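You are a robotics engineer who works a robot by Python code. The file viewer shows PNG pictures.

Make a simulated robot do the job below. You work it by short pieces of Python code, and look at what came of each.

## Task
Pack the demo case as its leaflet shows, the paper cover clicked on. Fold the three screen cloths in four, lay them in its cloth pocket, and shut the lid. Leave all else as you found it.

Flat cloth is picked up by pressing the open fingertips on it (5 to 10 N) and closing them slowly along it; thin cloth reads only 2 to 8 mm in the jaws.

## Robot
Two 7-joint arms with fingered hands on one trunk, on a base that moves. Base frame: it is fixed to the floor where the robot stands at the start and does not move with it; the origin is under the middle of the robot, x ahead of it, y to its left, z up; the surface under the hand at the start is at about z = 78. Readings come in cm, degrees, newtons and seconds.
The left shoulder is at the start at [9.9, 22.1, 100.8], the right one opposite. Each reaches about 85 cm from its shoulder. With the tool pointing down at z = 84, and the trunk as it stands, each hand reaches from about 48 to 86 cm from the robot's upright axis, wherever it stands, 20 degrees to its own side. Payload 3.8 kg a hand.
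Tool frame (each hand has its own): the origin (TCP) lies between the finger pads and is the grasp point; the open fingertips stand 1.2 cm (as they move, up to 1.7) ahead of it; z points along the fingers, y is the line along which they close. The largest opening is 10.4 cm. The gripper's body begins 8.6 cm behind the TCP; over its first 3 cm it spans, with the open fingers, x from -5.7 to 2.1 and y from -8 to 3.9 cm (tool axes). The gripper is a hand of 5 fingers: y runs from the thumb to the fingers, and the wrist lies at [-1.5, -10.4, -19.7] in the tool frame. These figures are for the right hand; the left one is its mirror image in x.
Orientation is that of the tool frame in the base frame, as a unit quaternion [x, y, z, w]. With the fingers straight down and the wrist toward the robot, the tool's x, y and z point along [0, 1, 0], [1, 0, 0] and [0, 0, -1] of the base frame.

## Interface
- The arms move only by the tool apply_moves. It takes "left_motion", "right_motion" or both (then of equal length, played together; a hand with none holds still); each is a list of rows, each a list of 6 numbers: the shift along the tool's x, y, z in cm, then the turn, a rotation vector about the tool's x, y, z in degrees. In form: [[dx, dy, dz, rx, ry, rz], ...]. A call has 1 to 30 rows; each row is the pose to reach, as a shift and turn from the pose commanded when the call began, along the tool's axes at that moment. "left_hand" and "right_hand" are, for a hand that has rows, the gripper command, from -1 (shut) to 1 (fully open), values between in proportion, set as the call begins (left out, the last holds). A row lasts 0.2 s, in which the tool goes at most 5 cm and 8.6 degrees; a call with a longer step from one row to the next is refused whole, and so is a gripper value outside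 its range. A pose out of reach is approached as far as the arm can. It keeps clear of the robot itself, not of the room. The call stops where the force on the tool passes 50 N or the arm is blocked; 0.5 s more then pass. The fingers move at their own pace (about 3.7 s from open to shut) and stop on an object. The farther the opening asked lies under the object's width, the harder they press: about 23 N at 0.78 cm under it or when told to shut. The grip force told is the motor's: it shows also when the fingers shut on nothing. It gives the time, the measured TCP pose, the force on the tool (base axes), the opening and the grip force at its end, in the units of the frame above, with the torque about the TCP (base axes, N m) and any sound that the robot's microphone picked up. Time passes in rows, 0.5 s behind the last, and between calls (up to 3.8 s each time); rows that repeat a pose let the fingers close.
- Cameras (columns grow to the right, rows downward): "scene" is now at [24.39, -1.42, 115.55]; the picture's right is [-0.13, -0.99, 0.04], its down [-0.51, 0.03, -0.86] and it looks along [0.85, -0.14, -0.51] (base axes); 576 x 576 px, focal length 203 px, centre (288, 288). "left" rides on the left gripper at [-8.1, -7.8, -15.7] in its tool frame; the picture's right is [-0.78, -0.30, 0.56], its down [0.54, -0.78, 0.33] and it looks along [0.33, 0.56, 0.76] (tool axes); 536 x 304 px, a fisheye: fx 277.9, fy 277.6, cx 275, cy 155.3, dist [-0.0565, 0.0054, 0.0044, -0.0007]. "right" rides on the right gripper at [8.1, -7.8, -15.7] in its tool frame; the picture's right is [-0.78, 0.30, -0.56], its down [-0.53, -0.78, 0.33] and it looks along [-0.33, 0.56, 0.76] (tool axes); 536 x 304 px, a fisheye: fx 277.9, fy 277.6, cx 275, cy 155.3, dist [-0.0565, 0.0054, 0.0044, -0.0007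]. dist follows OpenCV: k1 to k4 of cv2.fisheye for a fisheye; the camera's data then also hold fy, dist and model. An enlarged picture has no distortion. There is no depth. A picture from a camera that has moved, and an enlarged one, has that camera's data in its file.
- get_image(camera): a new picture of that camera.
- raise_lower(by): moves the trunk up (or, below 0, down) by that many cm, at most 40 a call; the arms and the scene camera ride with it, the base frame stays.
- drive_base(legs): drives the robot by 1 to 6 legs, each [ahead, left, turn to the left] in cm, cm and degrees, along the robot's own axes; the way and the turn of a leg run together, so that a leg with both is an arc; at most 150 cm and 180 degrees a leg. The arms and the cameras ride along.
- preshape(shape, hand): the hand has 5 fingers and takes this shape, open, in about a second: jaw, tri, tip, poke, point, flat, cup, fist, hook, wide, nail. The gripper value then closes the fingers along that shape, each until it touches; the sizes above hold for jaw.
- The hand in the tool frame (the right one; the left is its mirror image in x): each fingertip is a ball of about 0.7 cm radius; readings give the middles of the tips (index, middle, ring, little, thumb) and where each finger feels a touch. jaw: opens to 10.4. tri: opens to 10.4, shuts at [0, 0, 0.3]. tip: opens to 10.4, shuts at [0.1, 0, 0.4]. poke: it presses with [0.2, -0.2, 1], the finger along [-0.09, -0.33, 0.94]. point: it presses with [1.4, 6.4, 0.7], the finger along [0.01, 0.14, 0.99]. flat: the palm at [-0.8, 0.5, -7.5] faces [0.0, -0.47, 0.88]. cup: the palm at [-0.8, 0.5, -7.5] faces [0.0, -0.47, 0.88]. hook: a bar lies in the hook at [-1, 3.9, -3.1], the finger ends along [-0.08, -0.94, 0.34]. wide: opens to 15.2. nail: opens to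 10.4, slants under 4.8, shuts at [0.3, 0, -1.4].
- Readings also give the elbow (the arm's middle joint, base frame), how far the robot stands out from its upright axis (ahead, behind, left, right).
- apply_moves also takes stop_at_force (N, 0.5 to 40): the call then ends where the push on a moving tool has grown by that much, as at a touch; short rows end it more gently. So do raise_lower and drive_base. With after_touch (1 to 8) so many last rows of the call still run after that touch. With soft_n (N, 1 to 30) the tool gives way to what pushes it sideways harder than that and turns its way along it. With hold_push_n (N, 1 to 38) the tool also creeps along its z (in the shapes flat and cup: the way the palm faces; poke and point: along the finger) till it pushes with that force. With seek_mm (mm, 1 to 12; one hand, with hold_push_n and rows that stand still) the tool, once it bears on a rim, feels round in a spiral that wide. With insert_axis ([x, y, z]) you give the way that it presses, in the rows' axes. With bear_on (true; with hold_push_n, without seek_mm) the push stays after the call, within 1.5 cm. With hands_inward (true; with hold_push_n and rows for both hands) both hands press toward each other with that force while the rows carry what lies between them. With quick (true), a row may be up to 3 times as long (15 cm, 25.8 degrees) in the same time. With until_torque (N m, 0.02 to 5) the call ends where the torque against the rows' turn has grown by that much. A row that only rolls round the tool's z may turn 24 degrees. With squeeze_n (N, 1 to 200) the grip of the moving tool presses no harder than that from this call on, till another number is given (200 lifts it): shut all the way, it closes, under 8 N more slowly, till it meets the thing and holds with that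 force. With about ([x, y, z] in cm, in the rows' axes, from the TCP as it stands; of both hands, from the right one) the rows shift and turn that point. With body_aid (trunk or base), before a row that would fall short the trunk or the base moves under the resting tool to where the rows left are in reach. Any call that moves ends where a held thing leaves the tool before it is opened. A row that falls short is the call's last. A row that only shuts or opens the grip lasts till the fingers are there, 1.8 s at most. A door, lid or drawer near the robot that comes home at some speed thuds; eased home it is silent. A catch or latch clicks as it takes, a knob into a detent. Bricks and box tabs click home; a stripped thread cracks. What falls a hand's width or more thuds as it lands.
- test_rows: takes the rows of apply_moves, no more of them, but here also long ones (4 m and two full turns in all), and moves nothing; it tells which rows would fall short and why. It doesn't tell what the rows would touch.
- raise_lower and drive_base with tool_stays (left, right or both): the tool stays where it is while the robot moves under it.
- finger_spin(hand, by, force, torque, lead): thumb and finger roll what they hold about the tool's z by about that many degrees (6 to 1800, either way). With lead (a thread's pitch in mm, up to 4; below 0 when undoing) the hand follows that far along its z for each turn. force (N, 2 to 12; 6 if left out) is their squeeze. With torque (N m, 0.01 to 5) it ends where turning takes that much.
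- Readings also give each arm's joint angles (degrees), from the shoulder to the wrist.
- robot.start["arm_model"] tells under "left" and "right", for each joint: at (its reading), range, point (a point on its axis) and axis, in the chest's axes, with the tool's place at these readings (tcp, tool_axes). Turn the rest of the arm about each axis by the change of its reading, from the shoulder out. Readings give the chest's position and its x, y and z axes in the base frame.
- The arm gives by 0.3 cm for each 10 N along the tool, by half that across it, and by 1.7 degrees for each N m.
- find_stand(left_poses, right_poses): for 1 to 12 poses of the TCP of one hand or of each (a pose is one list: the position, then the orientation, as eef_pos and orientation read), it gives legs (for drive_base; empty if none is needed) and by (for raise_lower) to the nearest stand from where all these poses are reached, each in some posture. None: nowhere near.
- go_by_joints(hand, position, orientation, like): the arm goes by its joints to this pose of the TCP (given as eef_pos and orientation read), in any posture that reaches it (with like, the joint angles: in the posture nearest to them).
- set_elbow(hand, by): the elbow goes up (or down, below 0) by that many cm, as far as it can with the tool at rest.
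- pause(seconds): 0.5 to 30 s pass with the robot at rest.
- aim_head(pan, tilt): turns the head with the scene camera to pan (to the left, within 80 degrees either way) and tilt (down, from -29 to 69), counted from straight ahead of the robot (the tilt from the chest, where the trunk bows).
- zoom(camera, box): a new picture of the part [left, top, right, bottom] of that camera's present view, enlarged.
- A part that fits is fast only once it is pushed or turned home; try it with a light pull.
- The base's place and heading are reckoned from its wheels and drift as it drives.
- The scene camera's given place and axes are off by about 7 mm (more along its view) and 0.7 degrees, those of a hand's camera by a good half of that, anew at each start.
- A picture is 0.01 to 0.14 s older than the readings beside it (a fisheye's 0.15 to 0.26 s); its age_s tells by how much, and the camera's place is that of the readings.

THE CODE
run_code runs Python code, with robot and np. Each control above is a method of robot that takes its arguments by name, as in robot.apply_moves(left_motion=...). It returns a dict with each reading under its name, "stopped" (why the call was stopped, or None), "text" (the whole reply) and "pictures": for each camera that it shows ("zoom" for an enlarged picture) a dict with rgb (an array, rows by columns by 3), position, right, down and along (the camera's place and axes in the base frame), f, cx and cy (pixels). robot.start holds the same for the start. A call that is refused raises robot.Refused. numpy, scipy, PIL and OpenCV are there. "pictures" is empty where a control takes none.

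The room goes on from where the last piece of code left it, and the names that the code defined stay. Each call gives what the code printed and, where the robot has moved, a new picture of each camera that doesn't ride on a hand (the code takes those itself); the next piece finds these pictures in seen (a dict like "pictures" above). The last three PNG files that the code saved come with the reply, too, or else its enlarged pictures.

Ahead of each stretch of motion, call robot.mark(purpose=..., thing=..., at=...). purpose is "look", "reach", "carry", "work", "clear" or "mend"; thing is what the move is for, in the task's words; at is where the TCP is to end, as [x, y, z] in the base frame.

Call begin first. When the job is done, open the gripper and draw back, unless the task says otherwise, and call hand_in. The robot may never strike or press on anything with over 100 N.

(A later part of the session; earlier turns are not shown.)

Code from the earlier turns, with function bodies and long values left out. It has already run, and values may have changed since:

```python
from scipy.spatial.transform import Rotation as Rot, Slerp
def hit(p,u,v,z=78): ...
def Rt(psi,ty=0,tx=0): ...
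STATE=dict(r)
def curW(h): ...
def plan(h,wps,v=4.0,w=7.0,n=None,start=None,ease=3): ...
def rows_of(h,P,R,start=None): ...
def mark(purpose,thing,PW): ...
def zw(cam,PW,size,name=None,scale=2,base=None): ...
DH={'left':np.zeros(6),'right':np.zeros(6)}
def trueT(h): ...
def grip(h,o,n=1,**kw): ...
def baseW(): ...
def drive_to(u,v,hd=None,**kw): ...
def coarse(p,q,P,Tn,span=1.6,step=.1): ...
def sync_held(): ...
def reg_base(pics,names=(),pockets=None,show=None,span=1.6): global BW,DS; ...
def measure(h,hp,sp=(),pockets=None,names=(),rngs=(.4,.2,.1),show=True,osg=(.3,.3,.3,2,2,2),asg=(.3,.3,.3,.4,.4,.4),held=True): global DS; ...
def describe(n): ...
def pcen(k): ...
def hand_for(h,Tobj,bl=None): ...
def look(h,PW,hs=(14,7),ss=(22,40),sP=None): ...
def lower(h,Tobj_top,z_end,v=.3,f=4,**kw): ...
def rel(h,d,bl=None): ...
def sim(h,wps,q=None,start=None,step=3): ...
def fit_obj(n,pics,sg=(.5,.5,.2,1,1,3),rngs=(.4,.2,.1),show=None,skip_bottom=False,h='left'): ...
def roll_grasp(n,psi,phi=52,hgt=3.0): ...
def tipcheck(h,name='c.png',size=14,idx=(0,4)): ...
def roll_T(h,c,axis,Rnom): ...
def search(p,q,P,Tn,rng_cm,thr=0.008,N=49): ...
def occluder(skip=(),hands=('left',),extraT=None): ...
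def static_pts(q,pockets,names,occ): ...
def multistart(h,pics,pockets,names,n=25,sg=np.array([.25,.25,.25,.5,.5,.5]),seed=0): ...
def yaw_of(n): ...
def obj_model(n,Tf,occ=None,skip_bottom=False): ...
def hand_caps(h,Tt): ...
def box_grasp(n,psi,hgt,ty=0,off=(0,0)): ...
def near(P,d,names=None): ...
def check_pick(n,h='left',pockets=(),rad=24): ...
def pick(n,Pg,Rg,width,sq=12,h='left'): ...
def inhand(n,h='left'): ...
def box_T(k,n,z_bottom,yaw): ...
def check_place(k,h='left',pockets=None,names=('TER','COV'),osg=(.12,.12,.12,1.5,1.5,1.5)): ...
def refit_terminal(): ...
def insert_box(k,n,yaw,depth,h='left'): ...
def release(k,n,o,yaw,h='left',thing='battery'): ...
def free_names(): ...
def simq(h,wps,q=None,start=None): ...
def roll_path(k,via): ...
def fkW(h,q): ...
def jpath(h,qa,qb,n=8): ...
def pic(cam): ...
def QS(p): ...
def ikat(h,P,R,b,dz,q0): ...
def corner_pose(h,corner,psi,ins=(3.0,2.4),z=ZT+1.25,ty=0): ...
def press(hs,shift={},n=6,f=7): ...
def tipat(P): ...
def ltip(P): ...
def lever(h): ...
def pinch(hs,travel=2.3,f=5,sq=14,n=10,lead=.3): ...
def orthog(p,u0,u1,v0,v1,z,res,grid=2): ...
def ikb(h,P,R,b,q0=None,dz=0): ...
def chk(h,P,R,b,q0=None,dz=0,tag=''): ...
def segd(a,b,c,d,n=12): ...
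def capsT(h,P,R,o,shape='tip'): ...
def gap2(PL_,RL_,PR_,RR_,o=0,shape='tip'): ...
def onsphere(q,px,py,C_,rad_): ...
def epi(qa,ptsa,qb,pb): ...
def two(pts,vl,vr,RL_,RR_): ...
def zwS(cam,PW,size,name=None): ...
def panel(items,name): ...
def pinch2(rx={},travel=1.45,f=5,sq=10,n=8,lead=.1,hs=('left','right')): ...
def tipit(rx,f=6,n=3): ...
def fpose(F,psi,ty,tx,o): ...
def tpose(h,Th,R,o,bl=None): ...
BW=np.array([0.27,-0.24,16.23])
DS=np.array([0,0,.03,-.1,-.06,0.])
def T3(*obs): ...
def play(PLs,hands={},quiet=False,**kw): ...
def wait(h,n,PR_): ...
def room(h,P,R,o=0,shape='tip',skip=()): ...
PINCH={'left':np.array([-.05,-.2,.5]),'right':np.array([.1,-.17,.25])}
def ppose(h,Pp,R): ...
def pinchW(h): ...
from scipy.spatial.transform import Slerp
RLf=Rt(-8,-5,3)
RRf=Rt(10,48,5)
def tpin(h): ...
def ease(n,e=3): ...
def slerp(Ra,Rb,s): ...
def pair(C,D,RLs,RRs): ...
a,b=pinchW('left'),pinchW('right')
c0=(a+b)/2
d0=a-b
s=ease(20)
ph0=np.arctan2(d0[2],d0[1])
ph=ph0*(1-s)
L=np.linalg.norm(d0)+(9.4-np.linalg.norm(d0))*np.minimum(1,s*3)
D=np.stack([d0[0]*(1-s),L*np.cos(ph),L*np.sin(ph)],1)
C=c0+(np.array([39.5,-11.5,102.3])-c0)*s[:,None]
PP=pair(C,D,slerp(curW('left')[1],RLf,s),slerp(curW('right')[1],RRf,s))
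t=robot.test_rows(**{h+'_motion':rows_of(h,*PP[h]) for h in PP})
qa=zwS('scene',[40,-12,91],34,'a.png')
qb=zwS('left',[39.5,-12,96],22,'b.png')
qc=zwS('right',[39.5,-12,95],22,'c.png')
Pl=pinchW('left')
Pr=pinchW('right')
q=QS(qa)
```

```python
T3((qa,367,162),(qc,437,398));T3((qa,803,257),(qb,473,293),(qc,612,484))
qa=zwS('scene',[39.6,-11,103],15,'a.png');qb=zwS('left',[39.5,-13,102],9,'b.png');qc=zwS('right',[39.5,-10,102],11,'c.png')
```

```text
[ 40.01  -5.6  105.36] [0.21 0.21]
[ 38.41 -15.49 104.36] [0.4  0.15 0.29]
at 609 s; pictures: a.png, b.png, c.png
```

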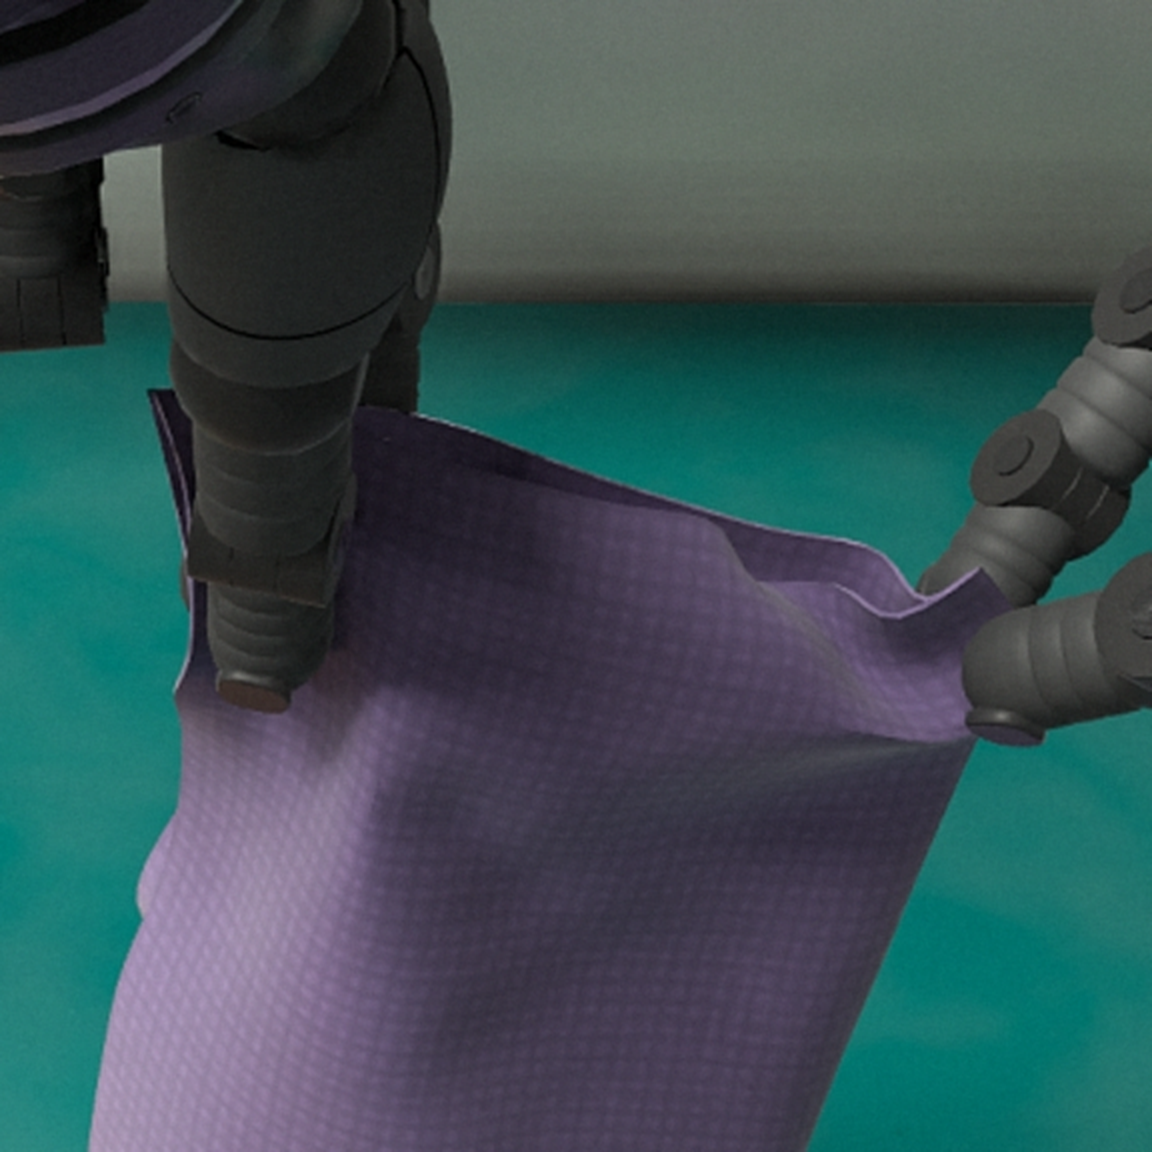

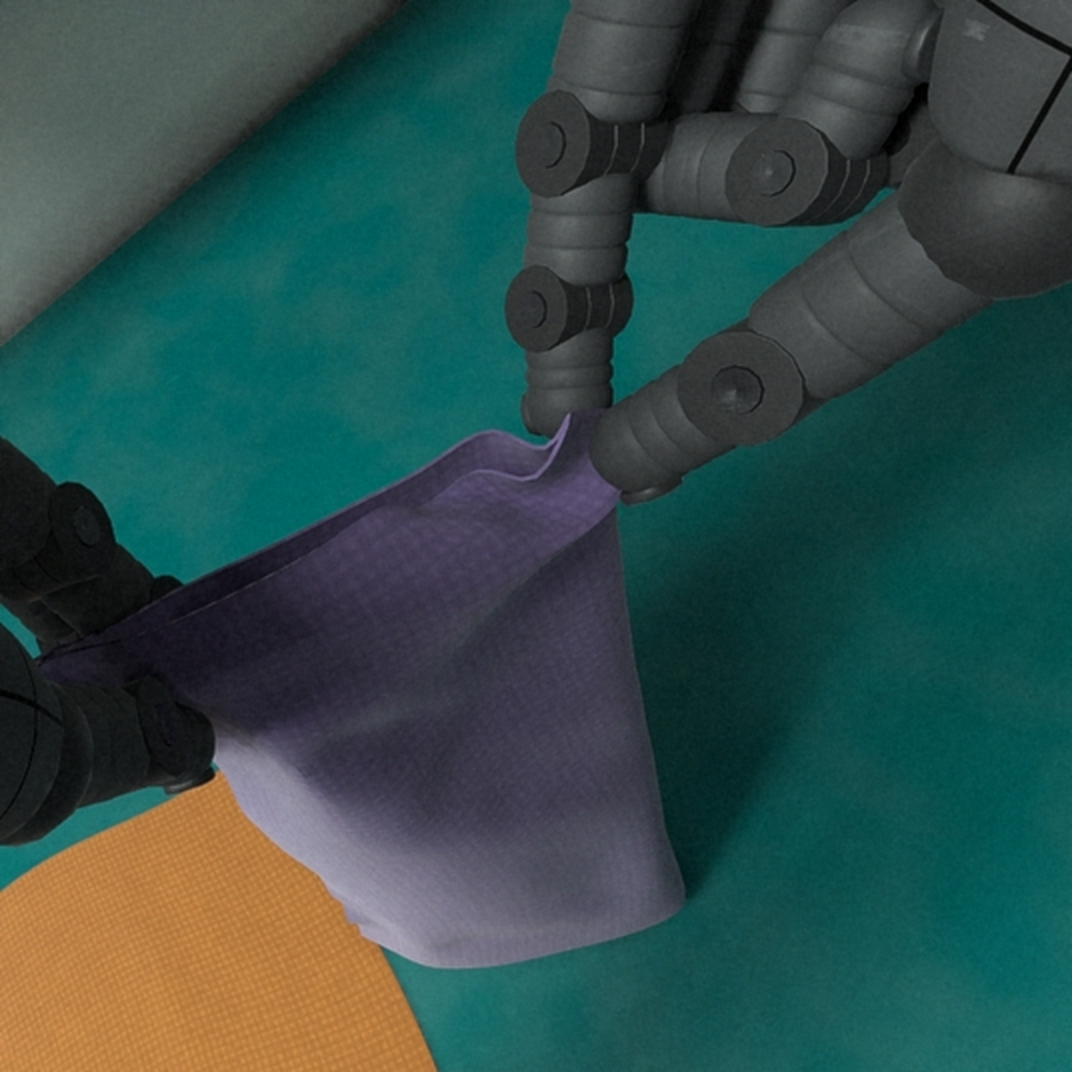

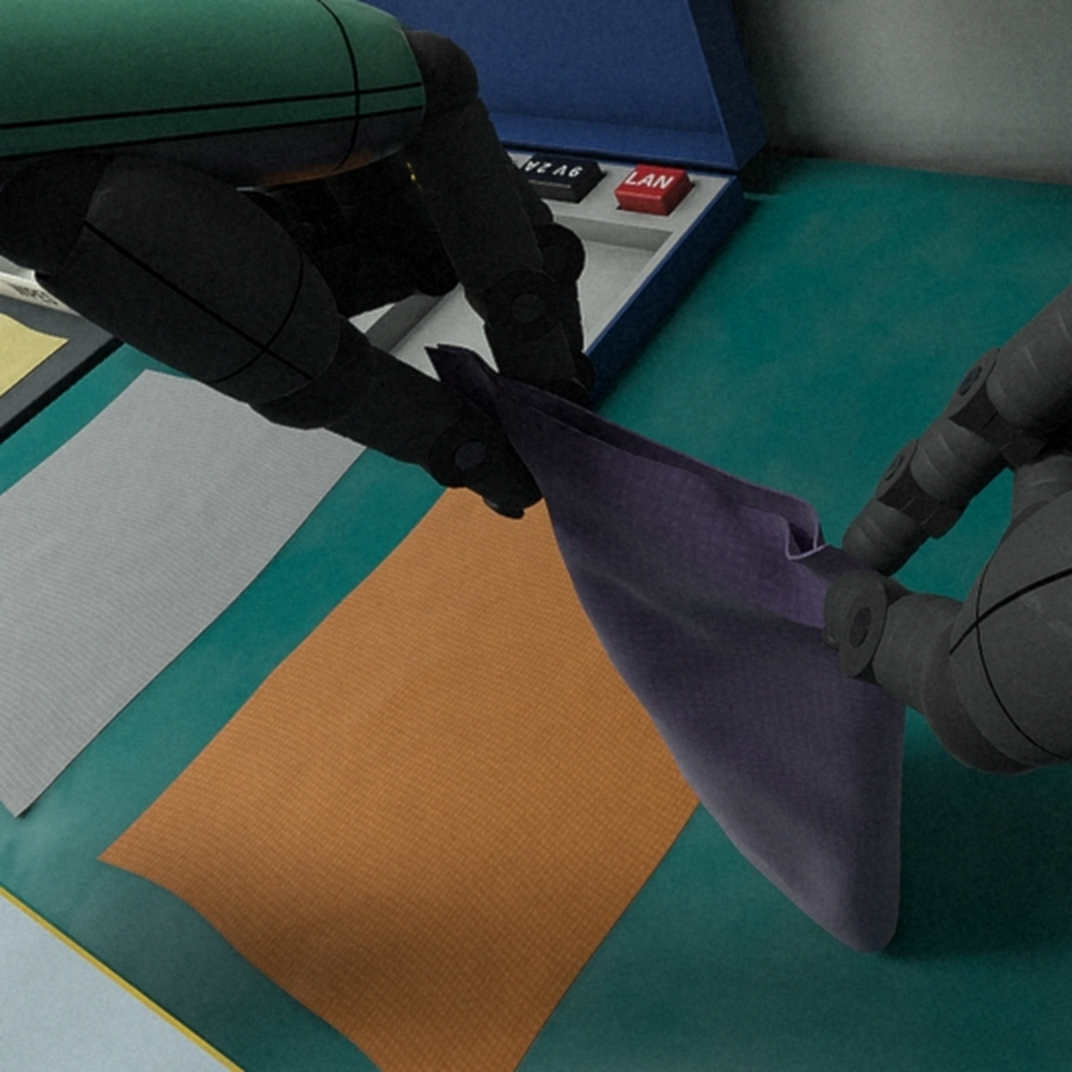

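```python
mark('carry','purple screen cloth',[47.3,16,102.3])
r=drive_to(-2.5,24.0,0)
print(pinchW('left'),pinchW('right'),STATE['right_opening'],STATE['left_finger_force'])
qa=zwS('scene',[58,26,82],44,'a.png');qb=zwS('left',[52,18,84],34,'b.png');qc=zwS('right',[54,22,84],34,'c.png')
```

```text
drove None 610.9 [-3.16 24.42  0.37]
[ 47.07  21.47 102.29] [ 47.02  12.07 102.27] 0.4 13.7
at 612 s; pictures: scene, a.png, b.png, c.png
```

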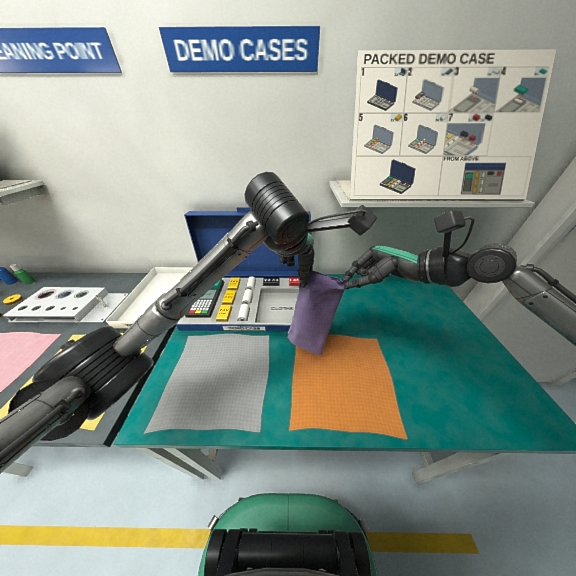

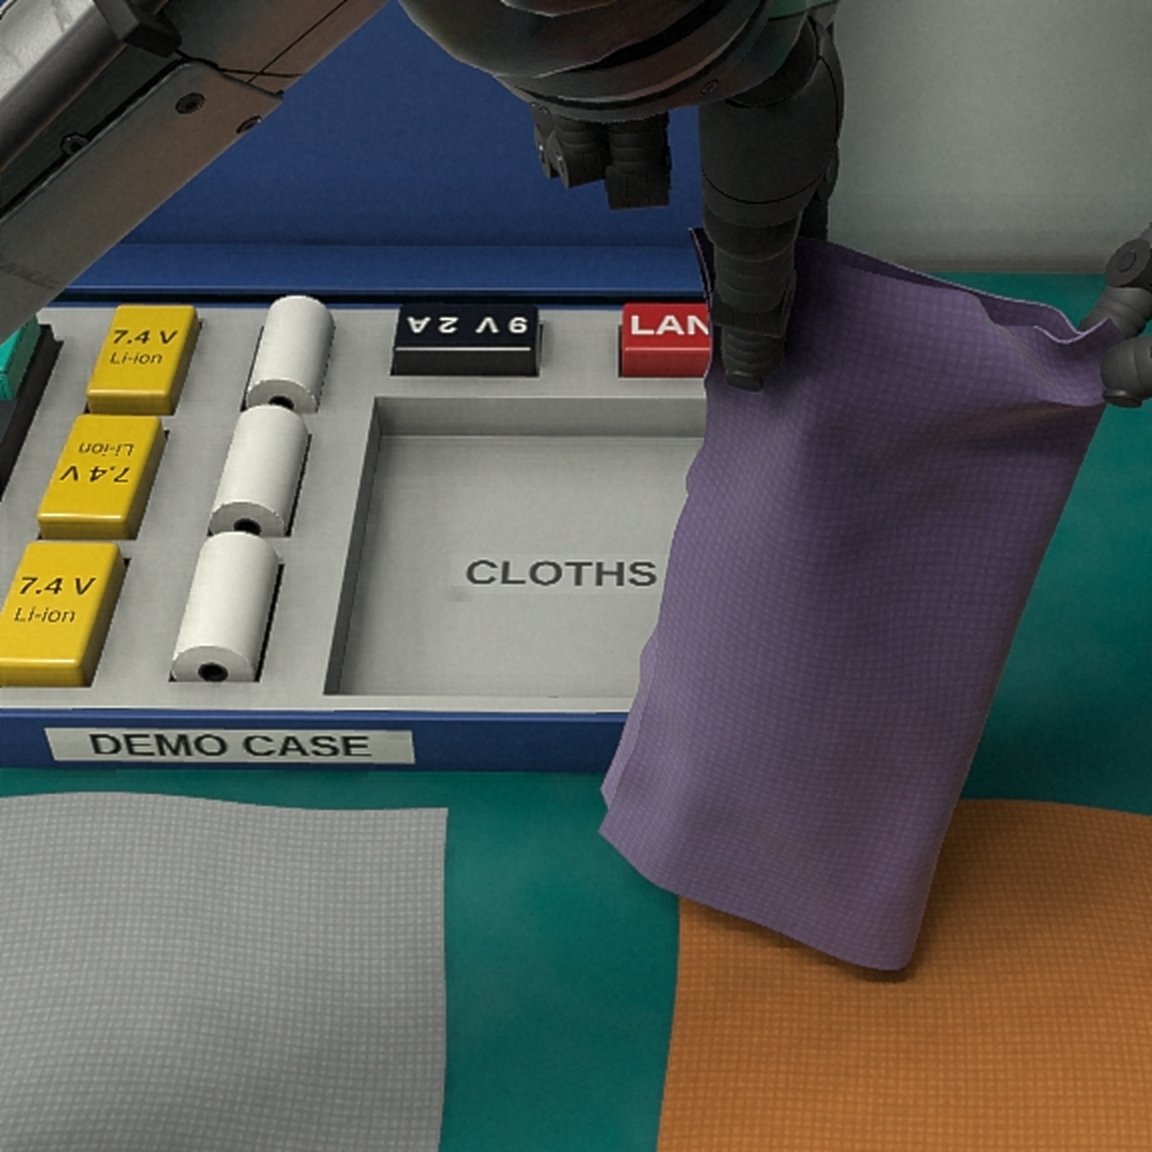

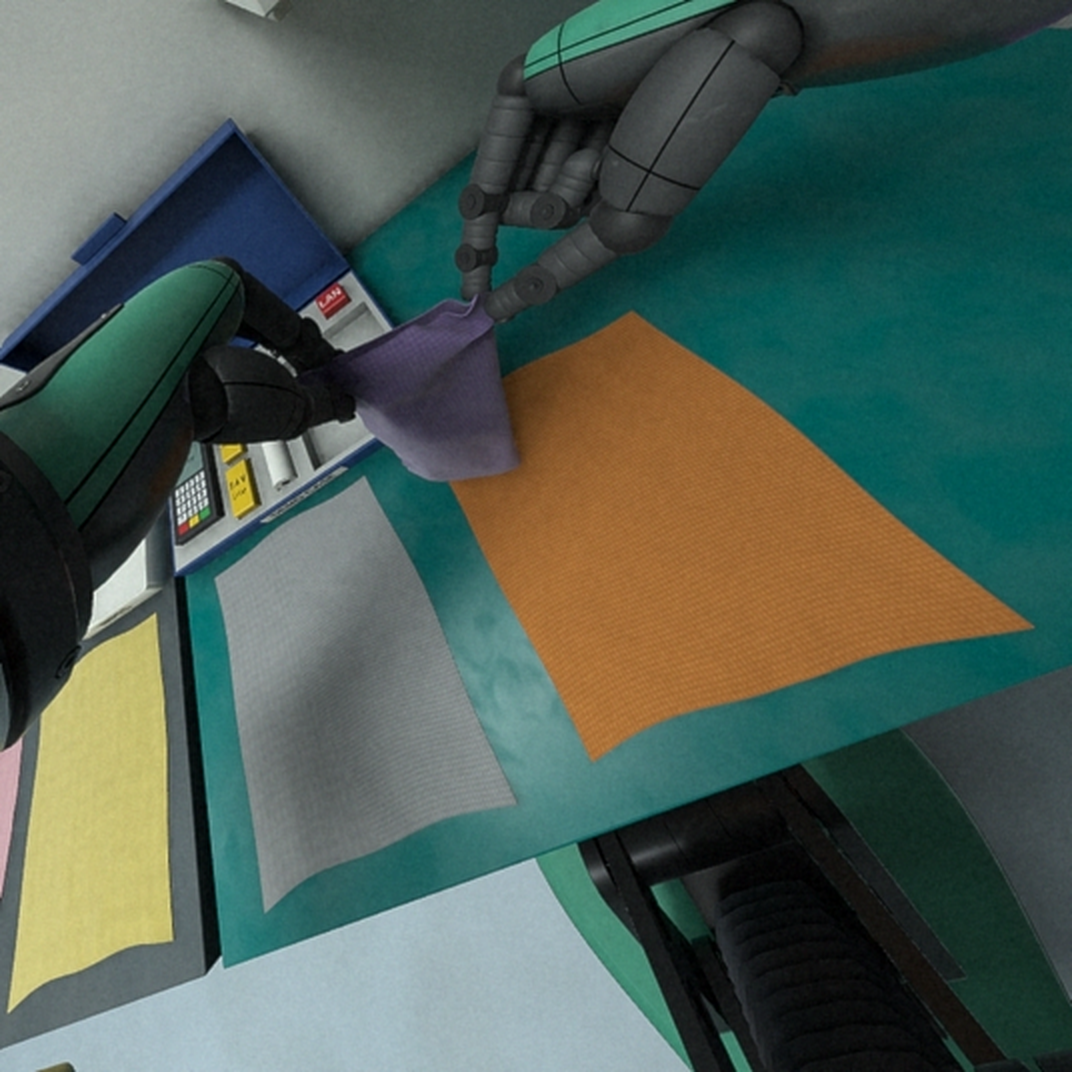

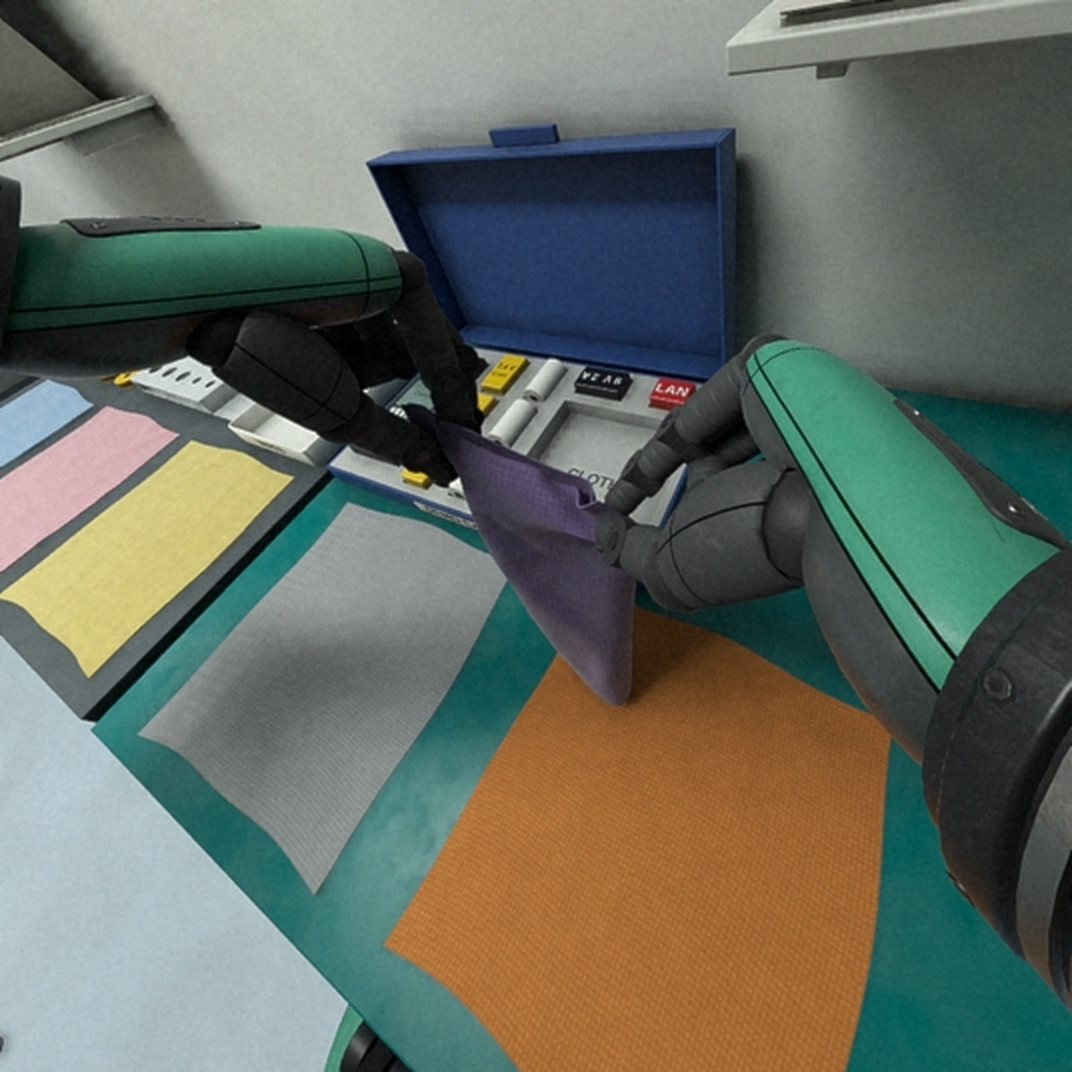

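```python
bw0,ds0=BW.copy(),DS.copy()
reg_base([zw('scene',[63,38,81],30)],names=['B1','B2','B3','rC','rB','PSU'],pockets=['C'],span=0)
print(bw0,ds0,BW,DS)
q=QS(qa);print(hit(q,325/2,694/2,80.9),hit(q,377/2,397/2,80.9))
```

```text
s [ 0.46 -0.64  0.01  0.05  0.06  0.18] +- [0.04 0.07 0.04 0.05 0.04 0.04]
[('C', 29, 48, 0.02), ('B1', 38, 38, 0.021), ('B2', 38, 38, 0.044), ('B3', 37, 37, 0.044), ('rC', 23, 24, 0.023), ('rB', 24, 24, 0.04), ('PSU', 40, 40, 0.027)]
BW [-0.43  0.26 16.05] base [-2.71 23.73  0.55]
[ 0.27 -0.24 16.23] [ 0.    0.    0.03 -0.1  -0.06  0.  ] [-0.43  0.26 16.05] [ 0.   -0.    0.01  0.05  0.06  0.  ]
[53.65 34.82 80.9 ] [69.97 34.93 80.9 ]
at 612 s; pictures: 1384_zoom.png
```

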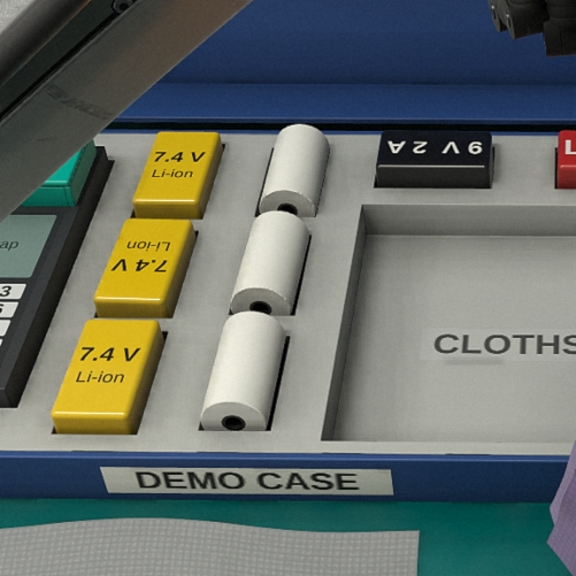

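```python
def pairgo(wps,RL=None,RR=None,v=2.0,n=None,test=False,e=3,hands={},hold=0,**kw):
    """wps: (centre, right->left vector, blend) in true W for the pinch points"""
    a,b=pinchW('left'),pinchW('right');R0l,R0r=curW('left')[1],curW('right')[1]
    RL=R0l if RL is None else RL;RR=R0r if RR is None else RR
    I=np.eye(3);mk=lambda sg:[(np.array(w_[0],float)+sg*np.array(w_[1],float)/2,I)+tuple(w_[2:]) for w_ in wps]
    N=max(len(plan('left',mk(1),v,start=(a,I),ease=e)[0]),len(plan('right',mk(-1),v,start=(b,I),ease=e)[0]),n or 0)
    A=plan('left',mk(1),v,n=N,start=(a,I),ease=e)[0];B=plan('right',mk(-1),v,n=N,start=(b,I),ease=e)[0];s=ease(N,e)
    PP=pair((A+B)/2,A-B,slerp(R0l,RL,s),slerp(R0r,RR,s))
    if test:
        dd=np.linalg.norm(A-B,axis=1)
        print(N,'rows; span',dd.min().round(2),dd.max().round(2),'gap',min(gap2(PP['left'][0][i],PP['left'][1][i],PP['right'][0][i],PP['right'][1][i],0,'tri')[0] for i in range(N)),'room',[min(room(h,p+DH[h][:3],R,0,SH[h]) for p,R in zip(*PP[h])) for h in PP])
        idx=np.unique(np.linspace(0,N-1,min(N,30)).round().astype(int))
        print(robot.test_rows(**{h+'_motion':rows_of(h,PP[h][0][idx],PP[h][1][idx]) for h in PP})['text'].split('fingertips at')[0]);return PP
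    if hold: PP={h:(np.vstack([P]+[P[-1:]]*hold),np.concatenate([R]+[R[-1:]]*hold)) for h,(P,R) in PP.items()}
    r=play(PP,hands,**kw);print('pinches',pinchW('left'),pinchW('right'));return r
SH={'left':'tri','right':'tip'}
Dv=[0,9.45,-1.1]
wp=[([48.3,24.5,102.3],Dv,2.0),([52.0,25.8,102.1],Dv)]
pairgo(wp,RLf,RRf,test=True)
mark('carry','purple screen cloth',[52,25.8,102.1])
r=pairgo(wp,RLf,RRf,v=1.5,hold=2)
qa=zwS('scene',[55,26,86],36,'a.png');qb=zwS('left',[53,26,82],26,'b.png');qc=zwS('right',[53,26,82],26,'c.png')
```

```text
8 rows; span 9.41 9.51 gap 6.0 room [(15.5, 1, [63.5, 12.0, 112.6]), (8.7, 1, [63.5, 12.0, 112.6])]
every row is in reach
left 
t 614.9 stopped: None [('left_mean force', [-0.38, -0.23, -0.12]), ('right_mean force', [0.12, 0.34, -0.04])]
  left W [ 52.08  30.35 101.81] F [-0.5, -0.3, -0.1] T [0.01, -0.05, 0.04] open 0.0 grip 13.6 elbow [ 24.37  56.4  102.09] q [58.2, 24.6, -38.7, 108.6, 34.1, -95.1, 41.1]
  right W [ 52.07  20.68 102.43] F [0.0, 0.3, 0.1] T [-0.01, -0.01, 0.01] open 0.4 grip 9.7 elbow [ 19.49 -15.56 101.  ] q [47.8, 39.4, -35.4, 108.9, 63.9, -55.9, 53.8]
pinches [ 51.99  30.33 101.61] [ 51.97  20.91 102.63]
at 615 s; pictures: scene, a.png, b.png, c.png
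```

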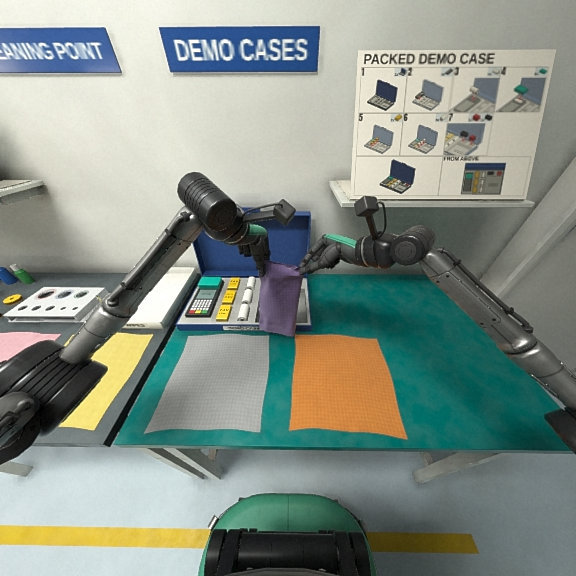

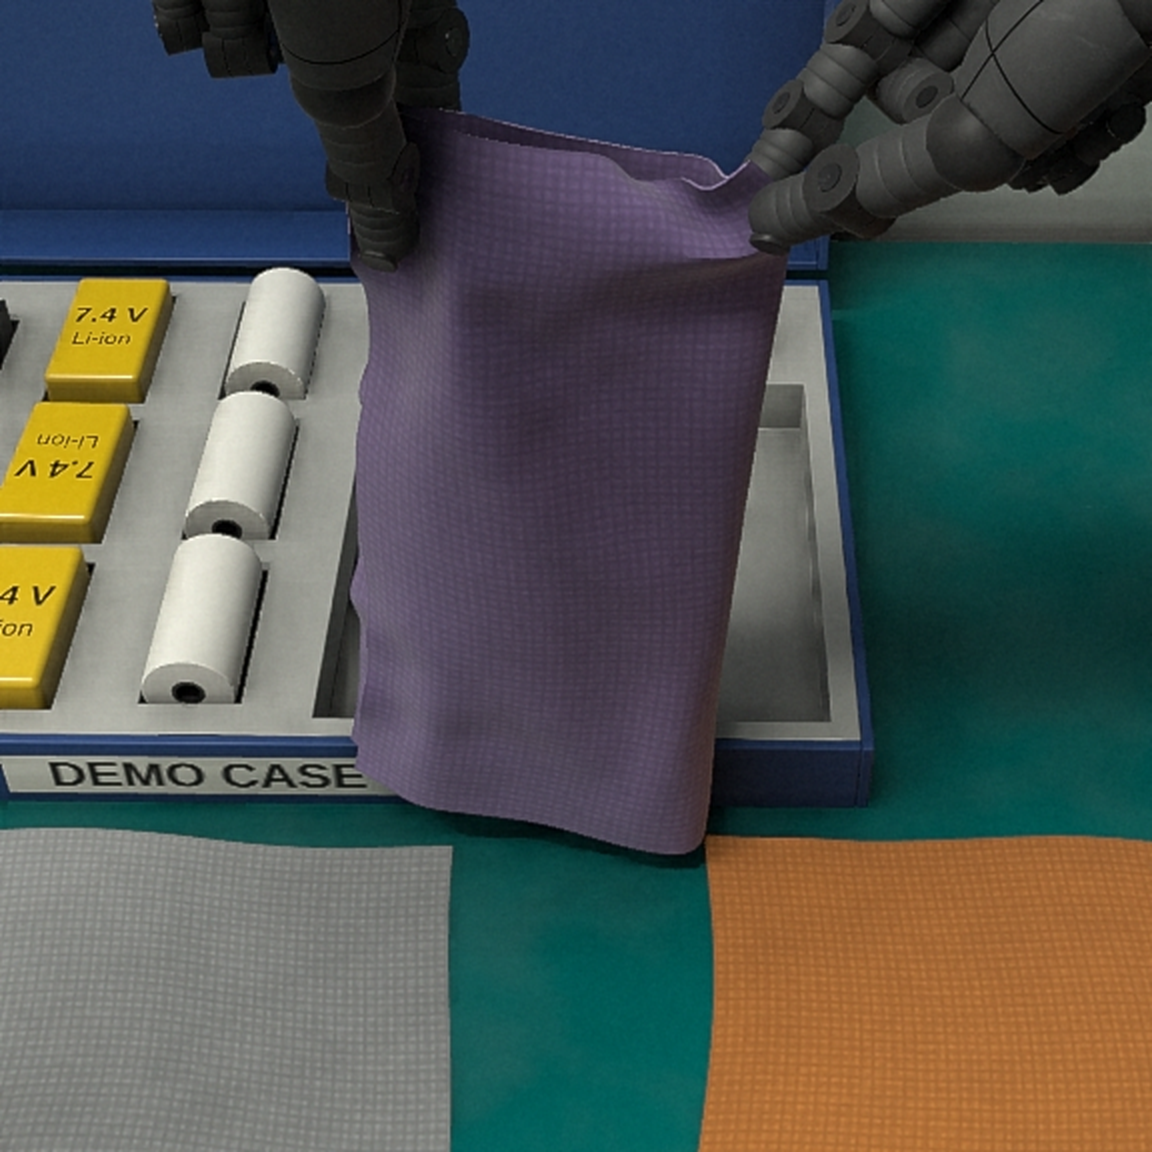

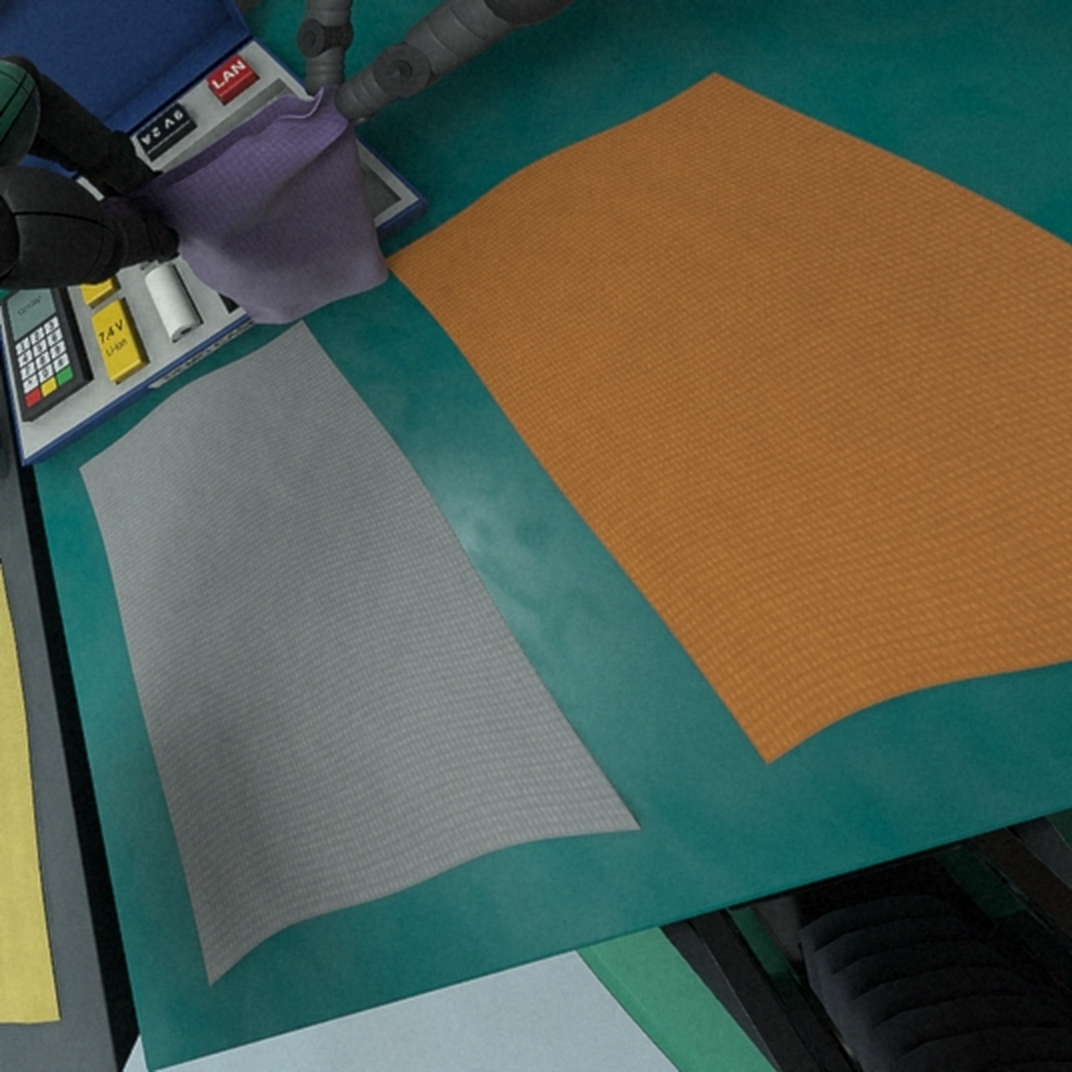

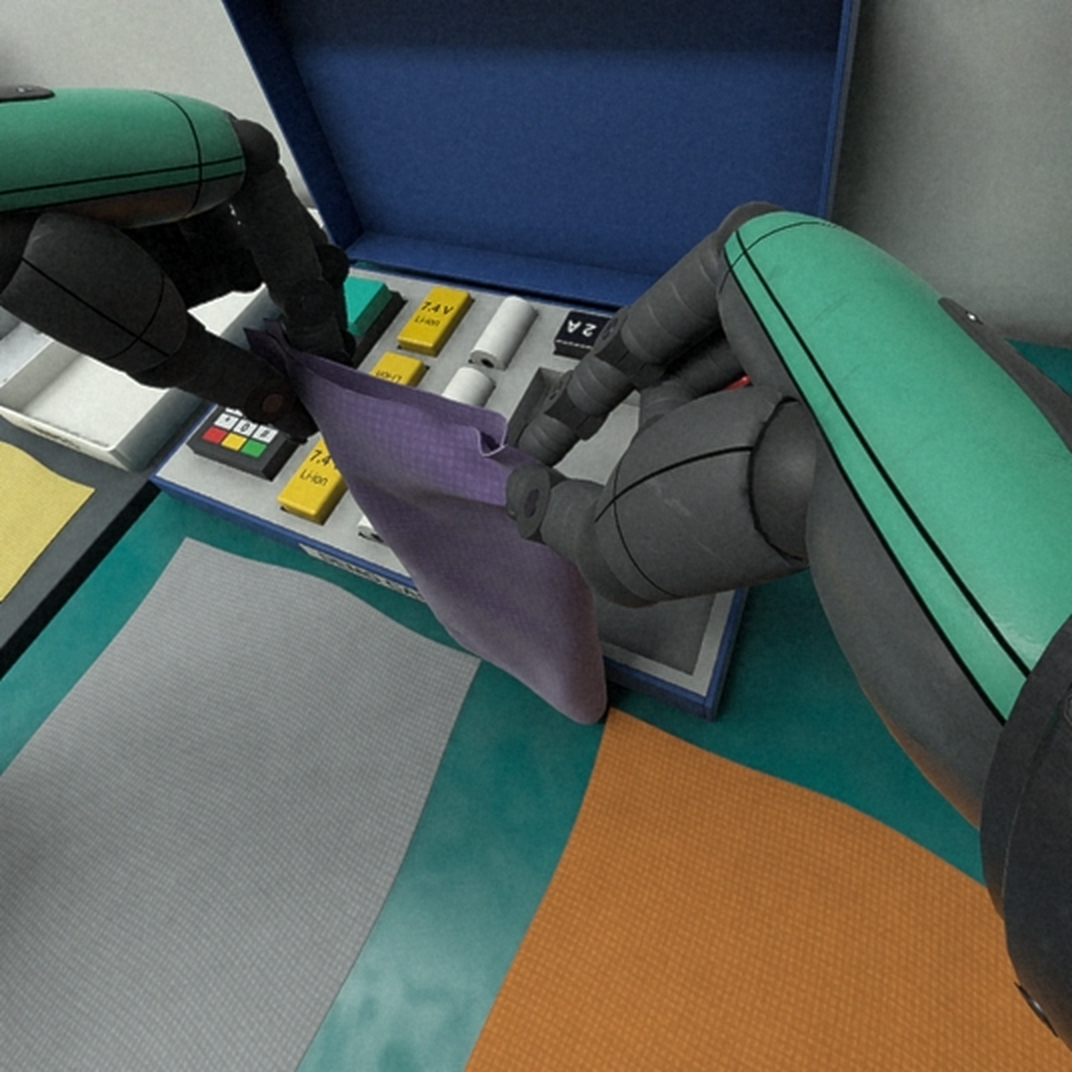

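```python
Dv=[0.2,9.45,-1.05]
wp=[([57.5,25.2,101.3],Dv,2.0),([62.0,25.2,97.4],Dv)]
pairgo(wp,test=True)
mark('carry','purple screen cloth',[62,25.2,97.4])
r=pairgo(wp,v=1.2,hold=1)
qa=zwS('scene',[59,26,85],30,'a.png');qb=zwS('left',[57,26,80],22,'b.png');qc=zwS('right',[57,26,80],22,'c.png')
```

```text
8 rows; span 9.48 9.51 gap 6.0 room [(11.4, 13, [78.2, 33.6, 99.5]), (4.4, 0, [63.5, 9.0, 112.6])]
every row is in reach
left 
t 617.7 stopped: None []
  left W [62.14 29.97 97.06] F [-0.3, -0.2, 0.0] T [0.0, -0.03, 0.04] open 0.0 grip 13.9 elbow [ 26.59  52.54 103.4 ] q [63.2, 16.8, -41.3, 81.6, 31.6, -79.4, 31.6]
  right W [61.94 20.26 97.76] F [0.1, 0.4, -0.3] T [0.02, -0.02, 0.01] open 0.4 grip 9.8 elbow [ 23.66 -10.2  101.29] q [55.3, 27.5, -38.0, 80.2, 70.2, -51.2, 33.6]
pinches [62.05 29.95 96.86] [61.85 20.5  97.96]
at 618 s; pictures: scene, a.png, b.png, c.png
```

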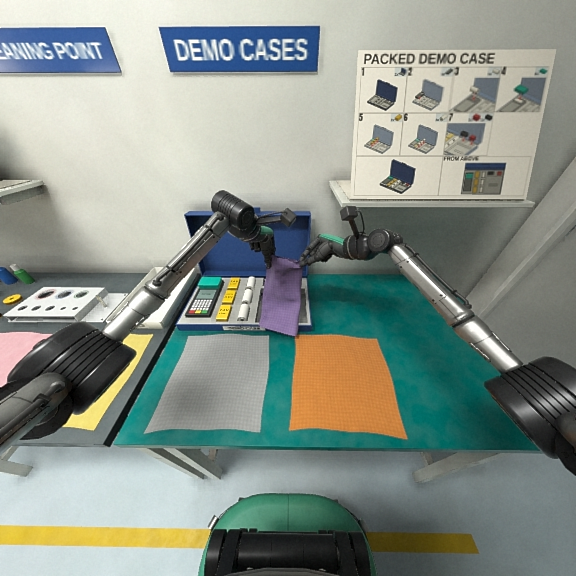

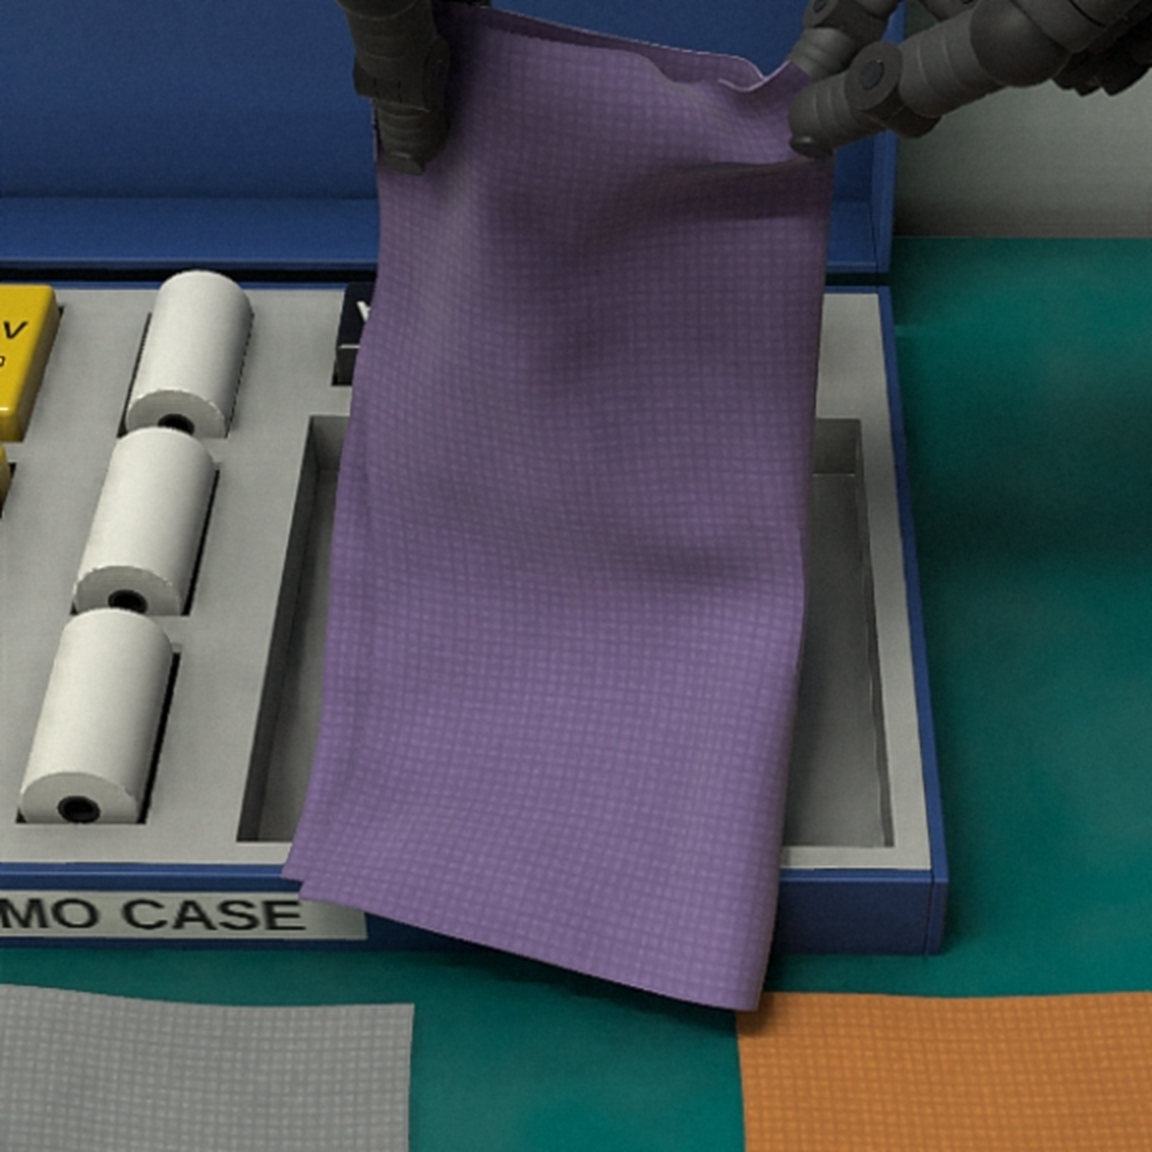

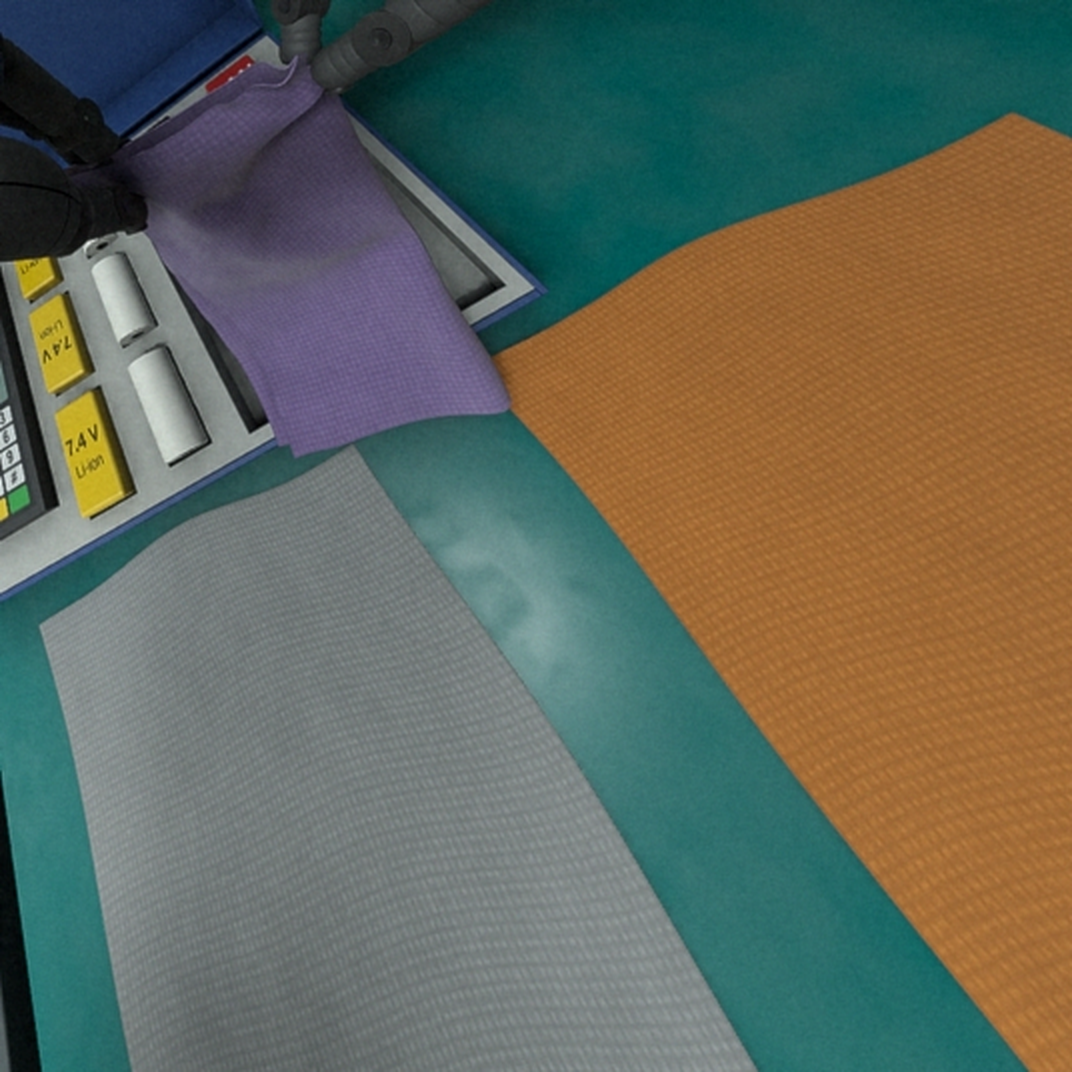

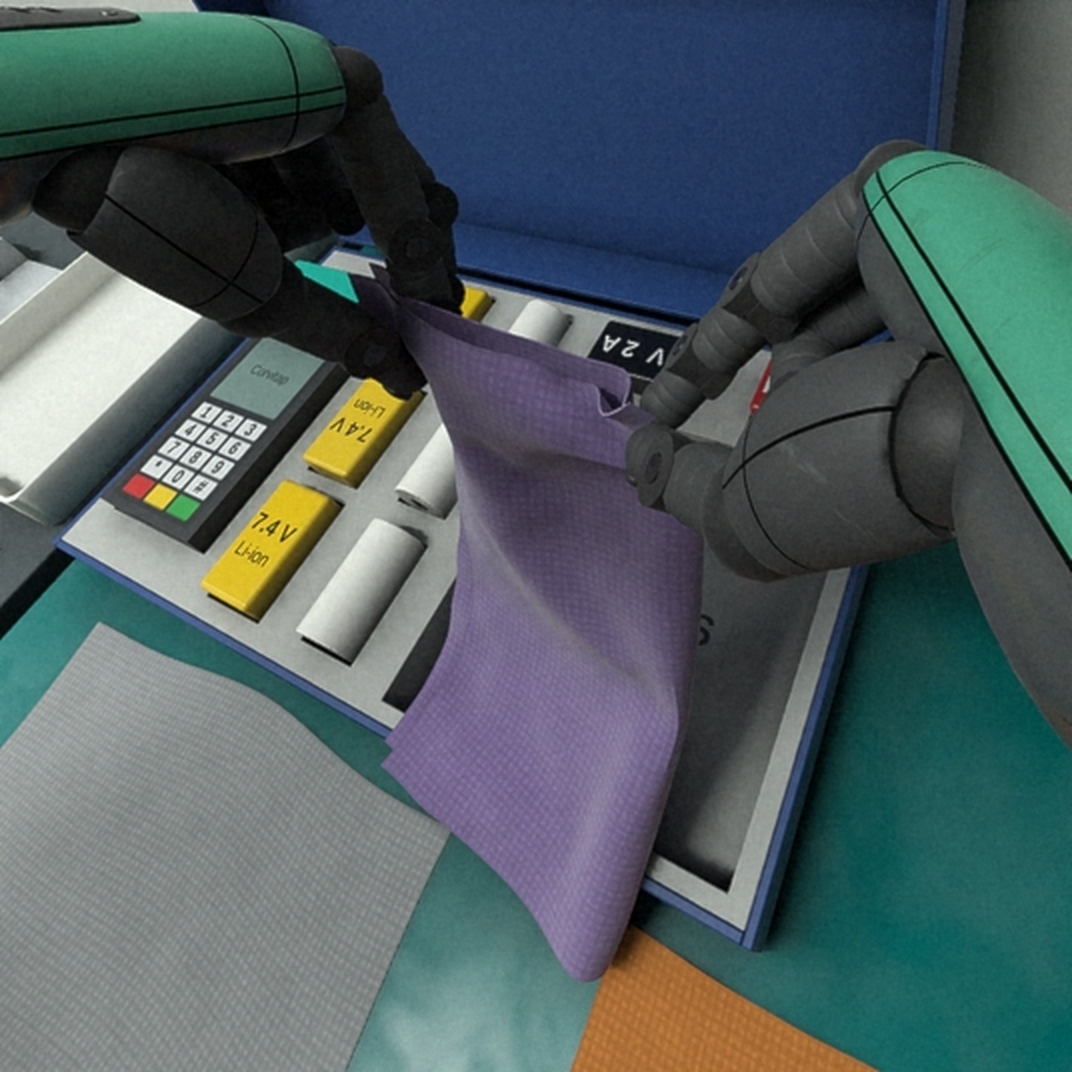

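```python
Dv=[-0.7,9.35,-1.5]
wp=[([66.6,25.3,95.4],Dv)]
PP=pairgo(wp,test=True,v=1)
```

```text
8 rows; span 9.49 9.51 gap 6.0 room [(7.1, 13, [78.1, 33.6, 98.0]), (2.4, 17, [63.5, 12.0, 112.6])]
every row is in reach
left
at 618 s; pictures: scene
```

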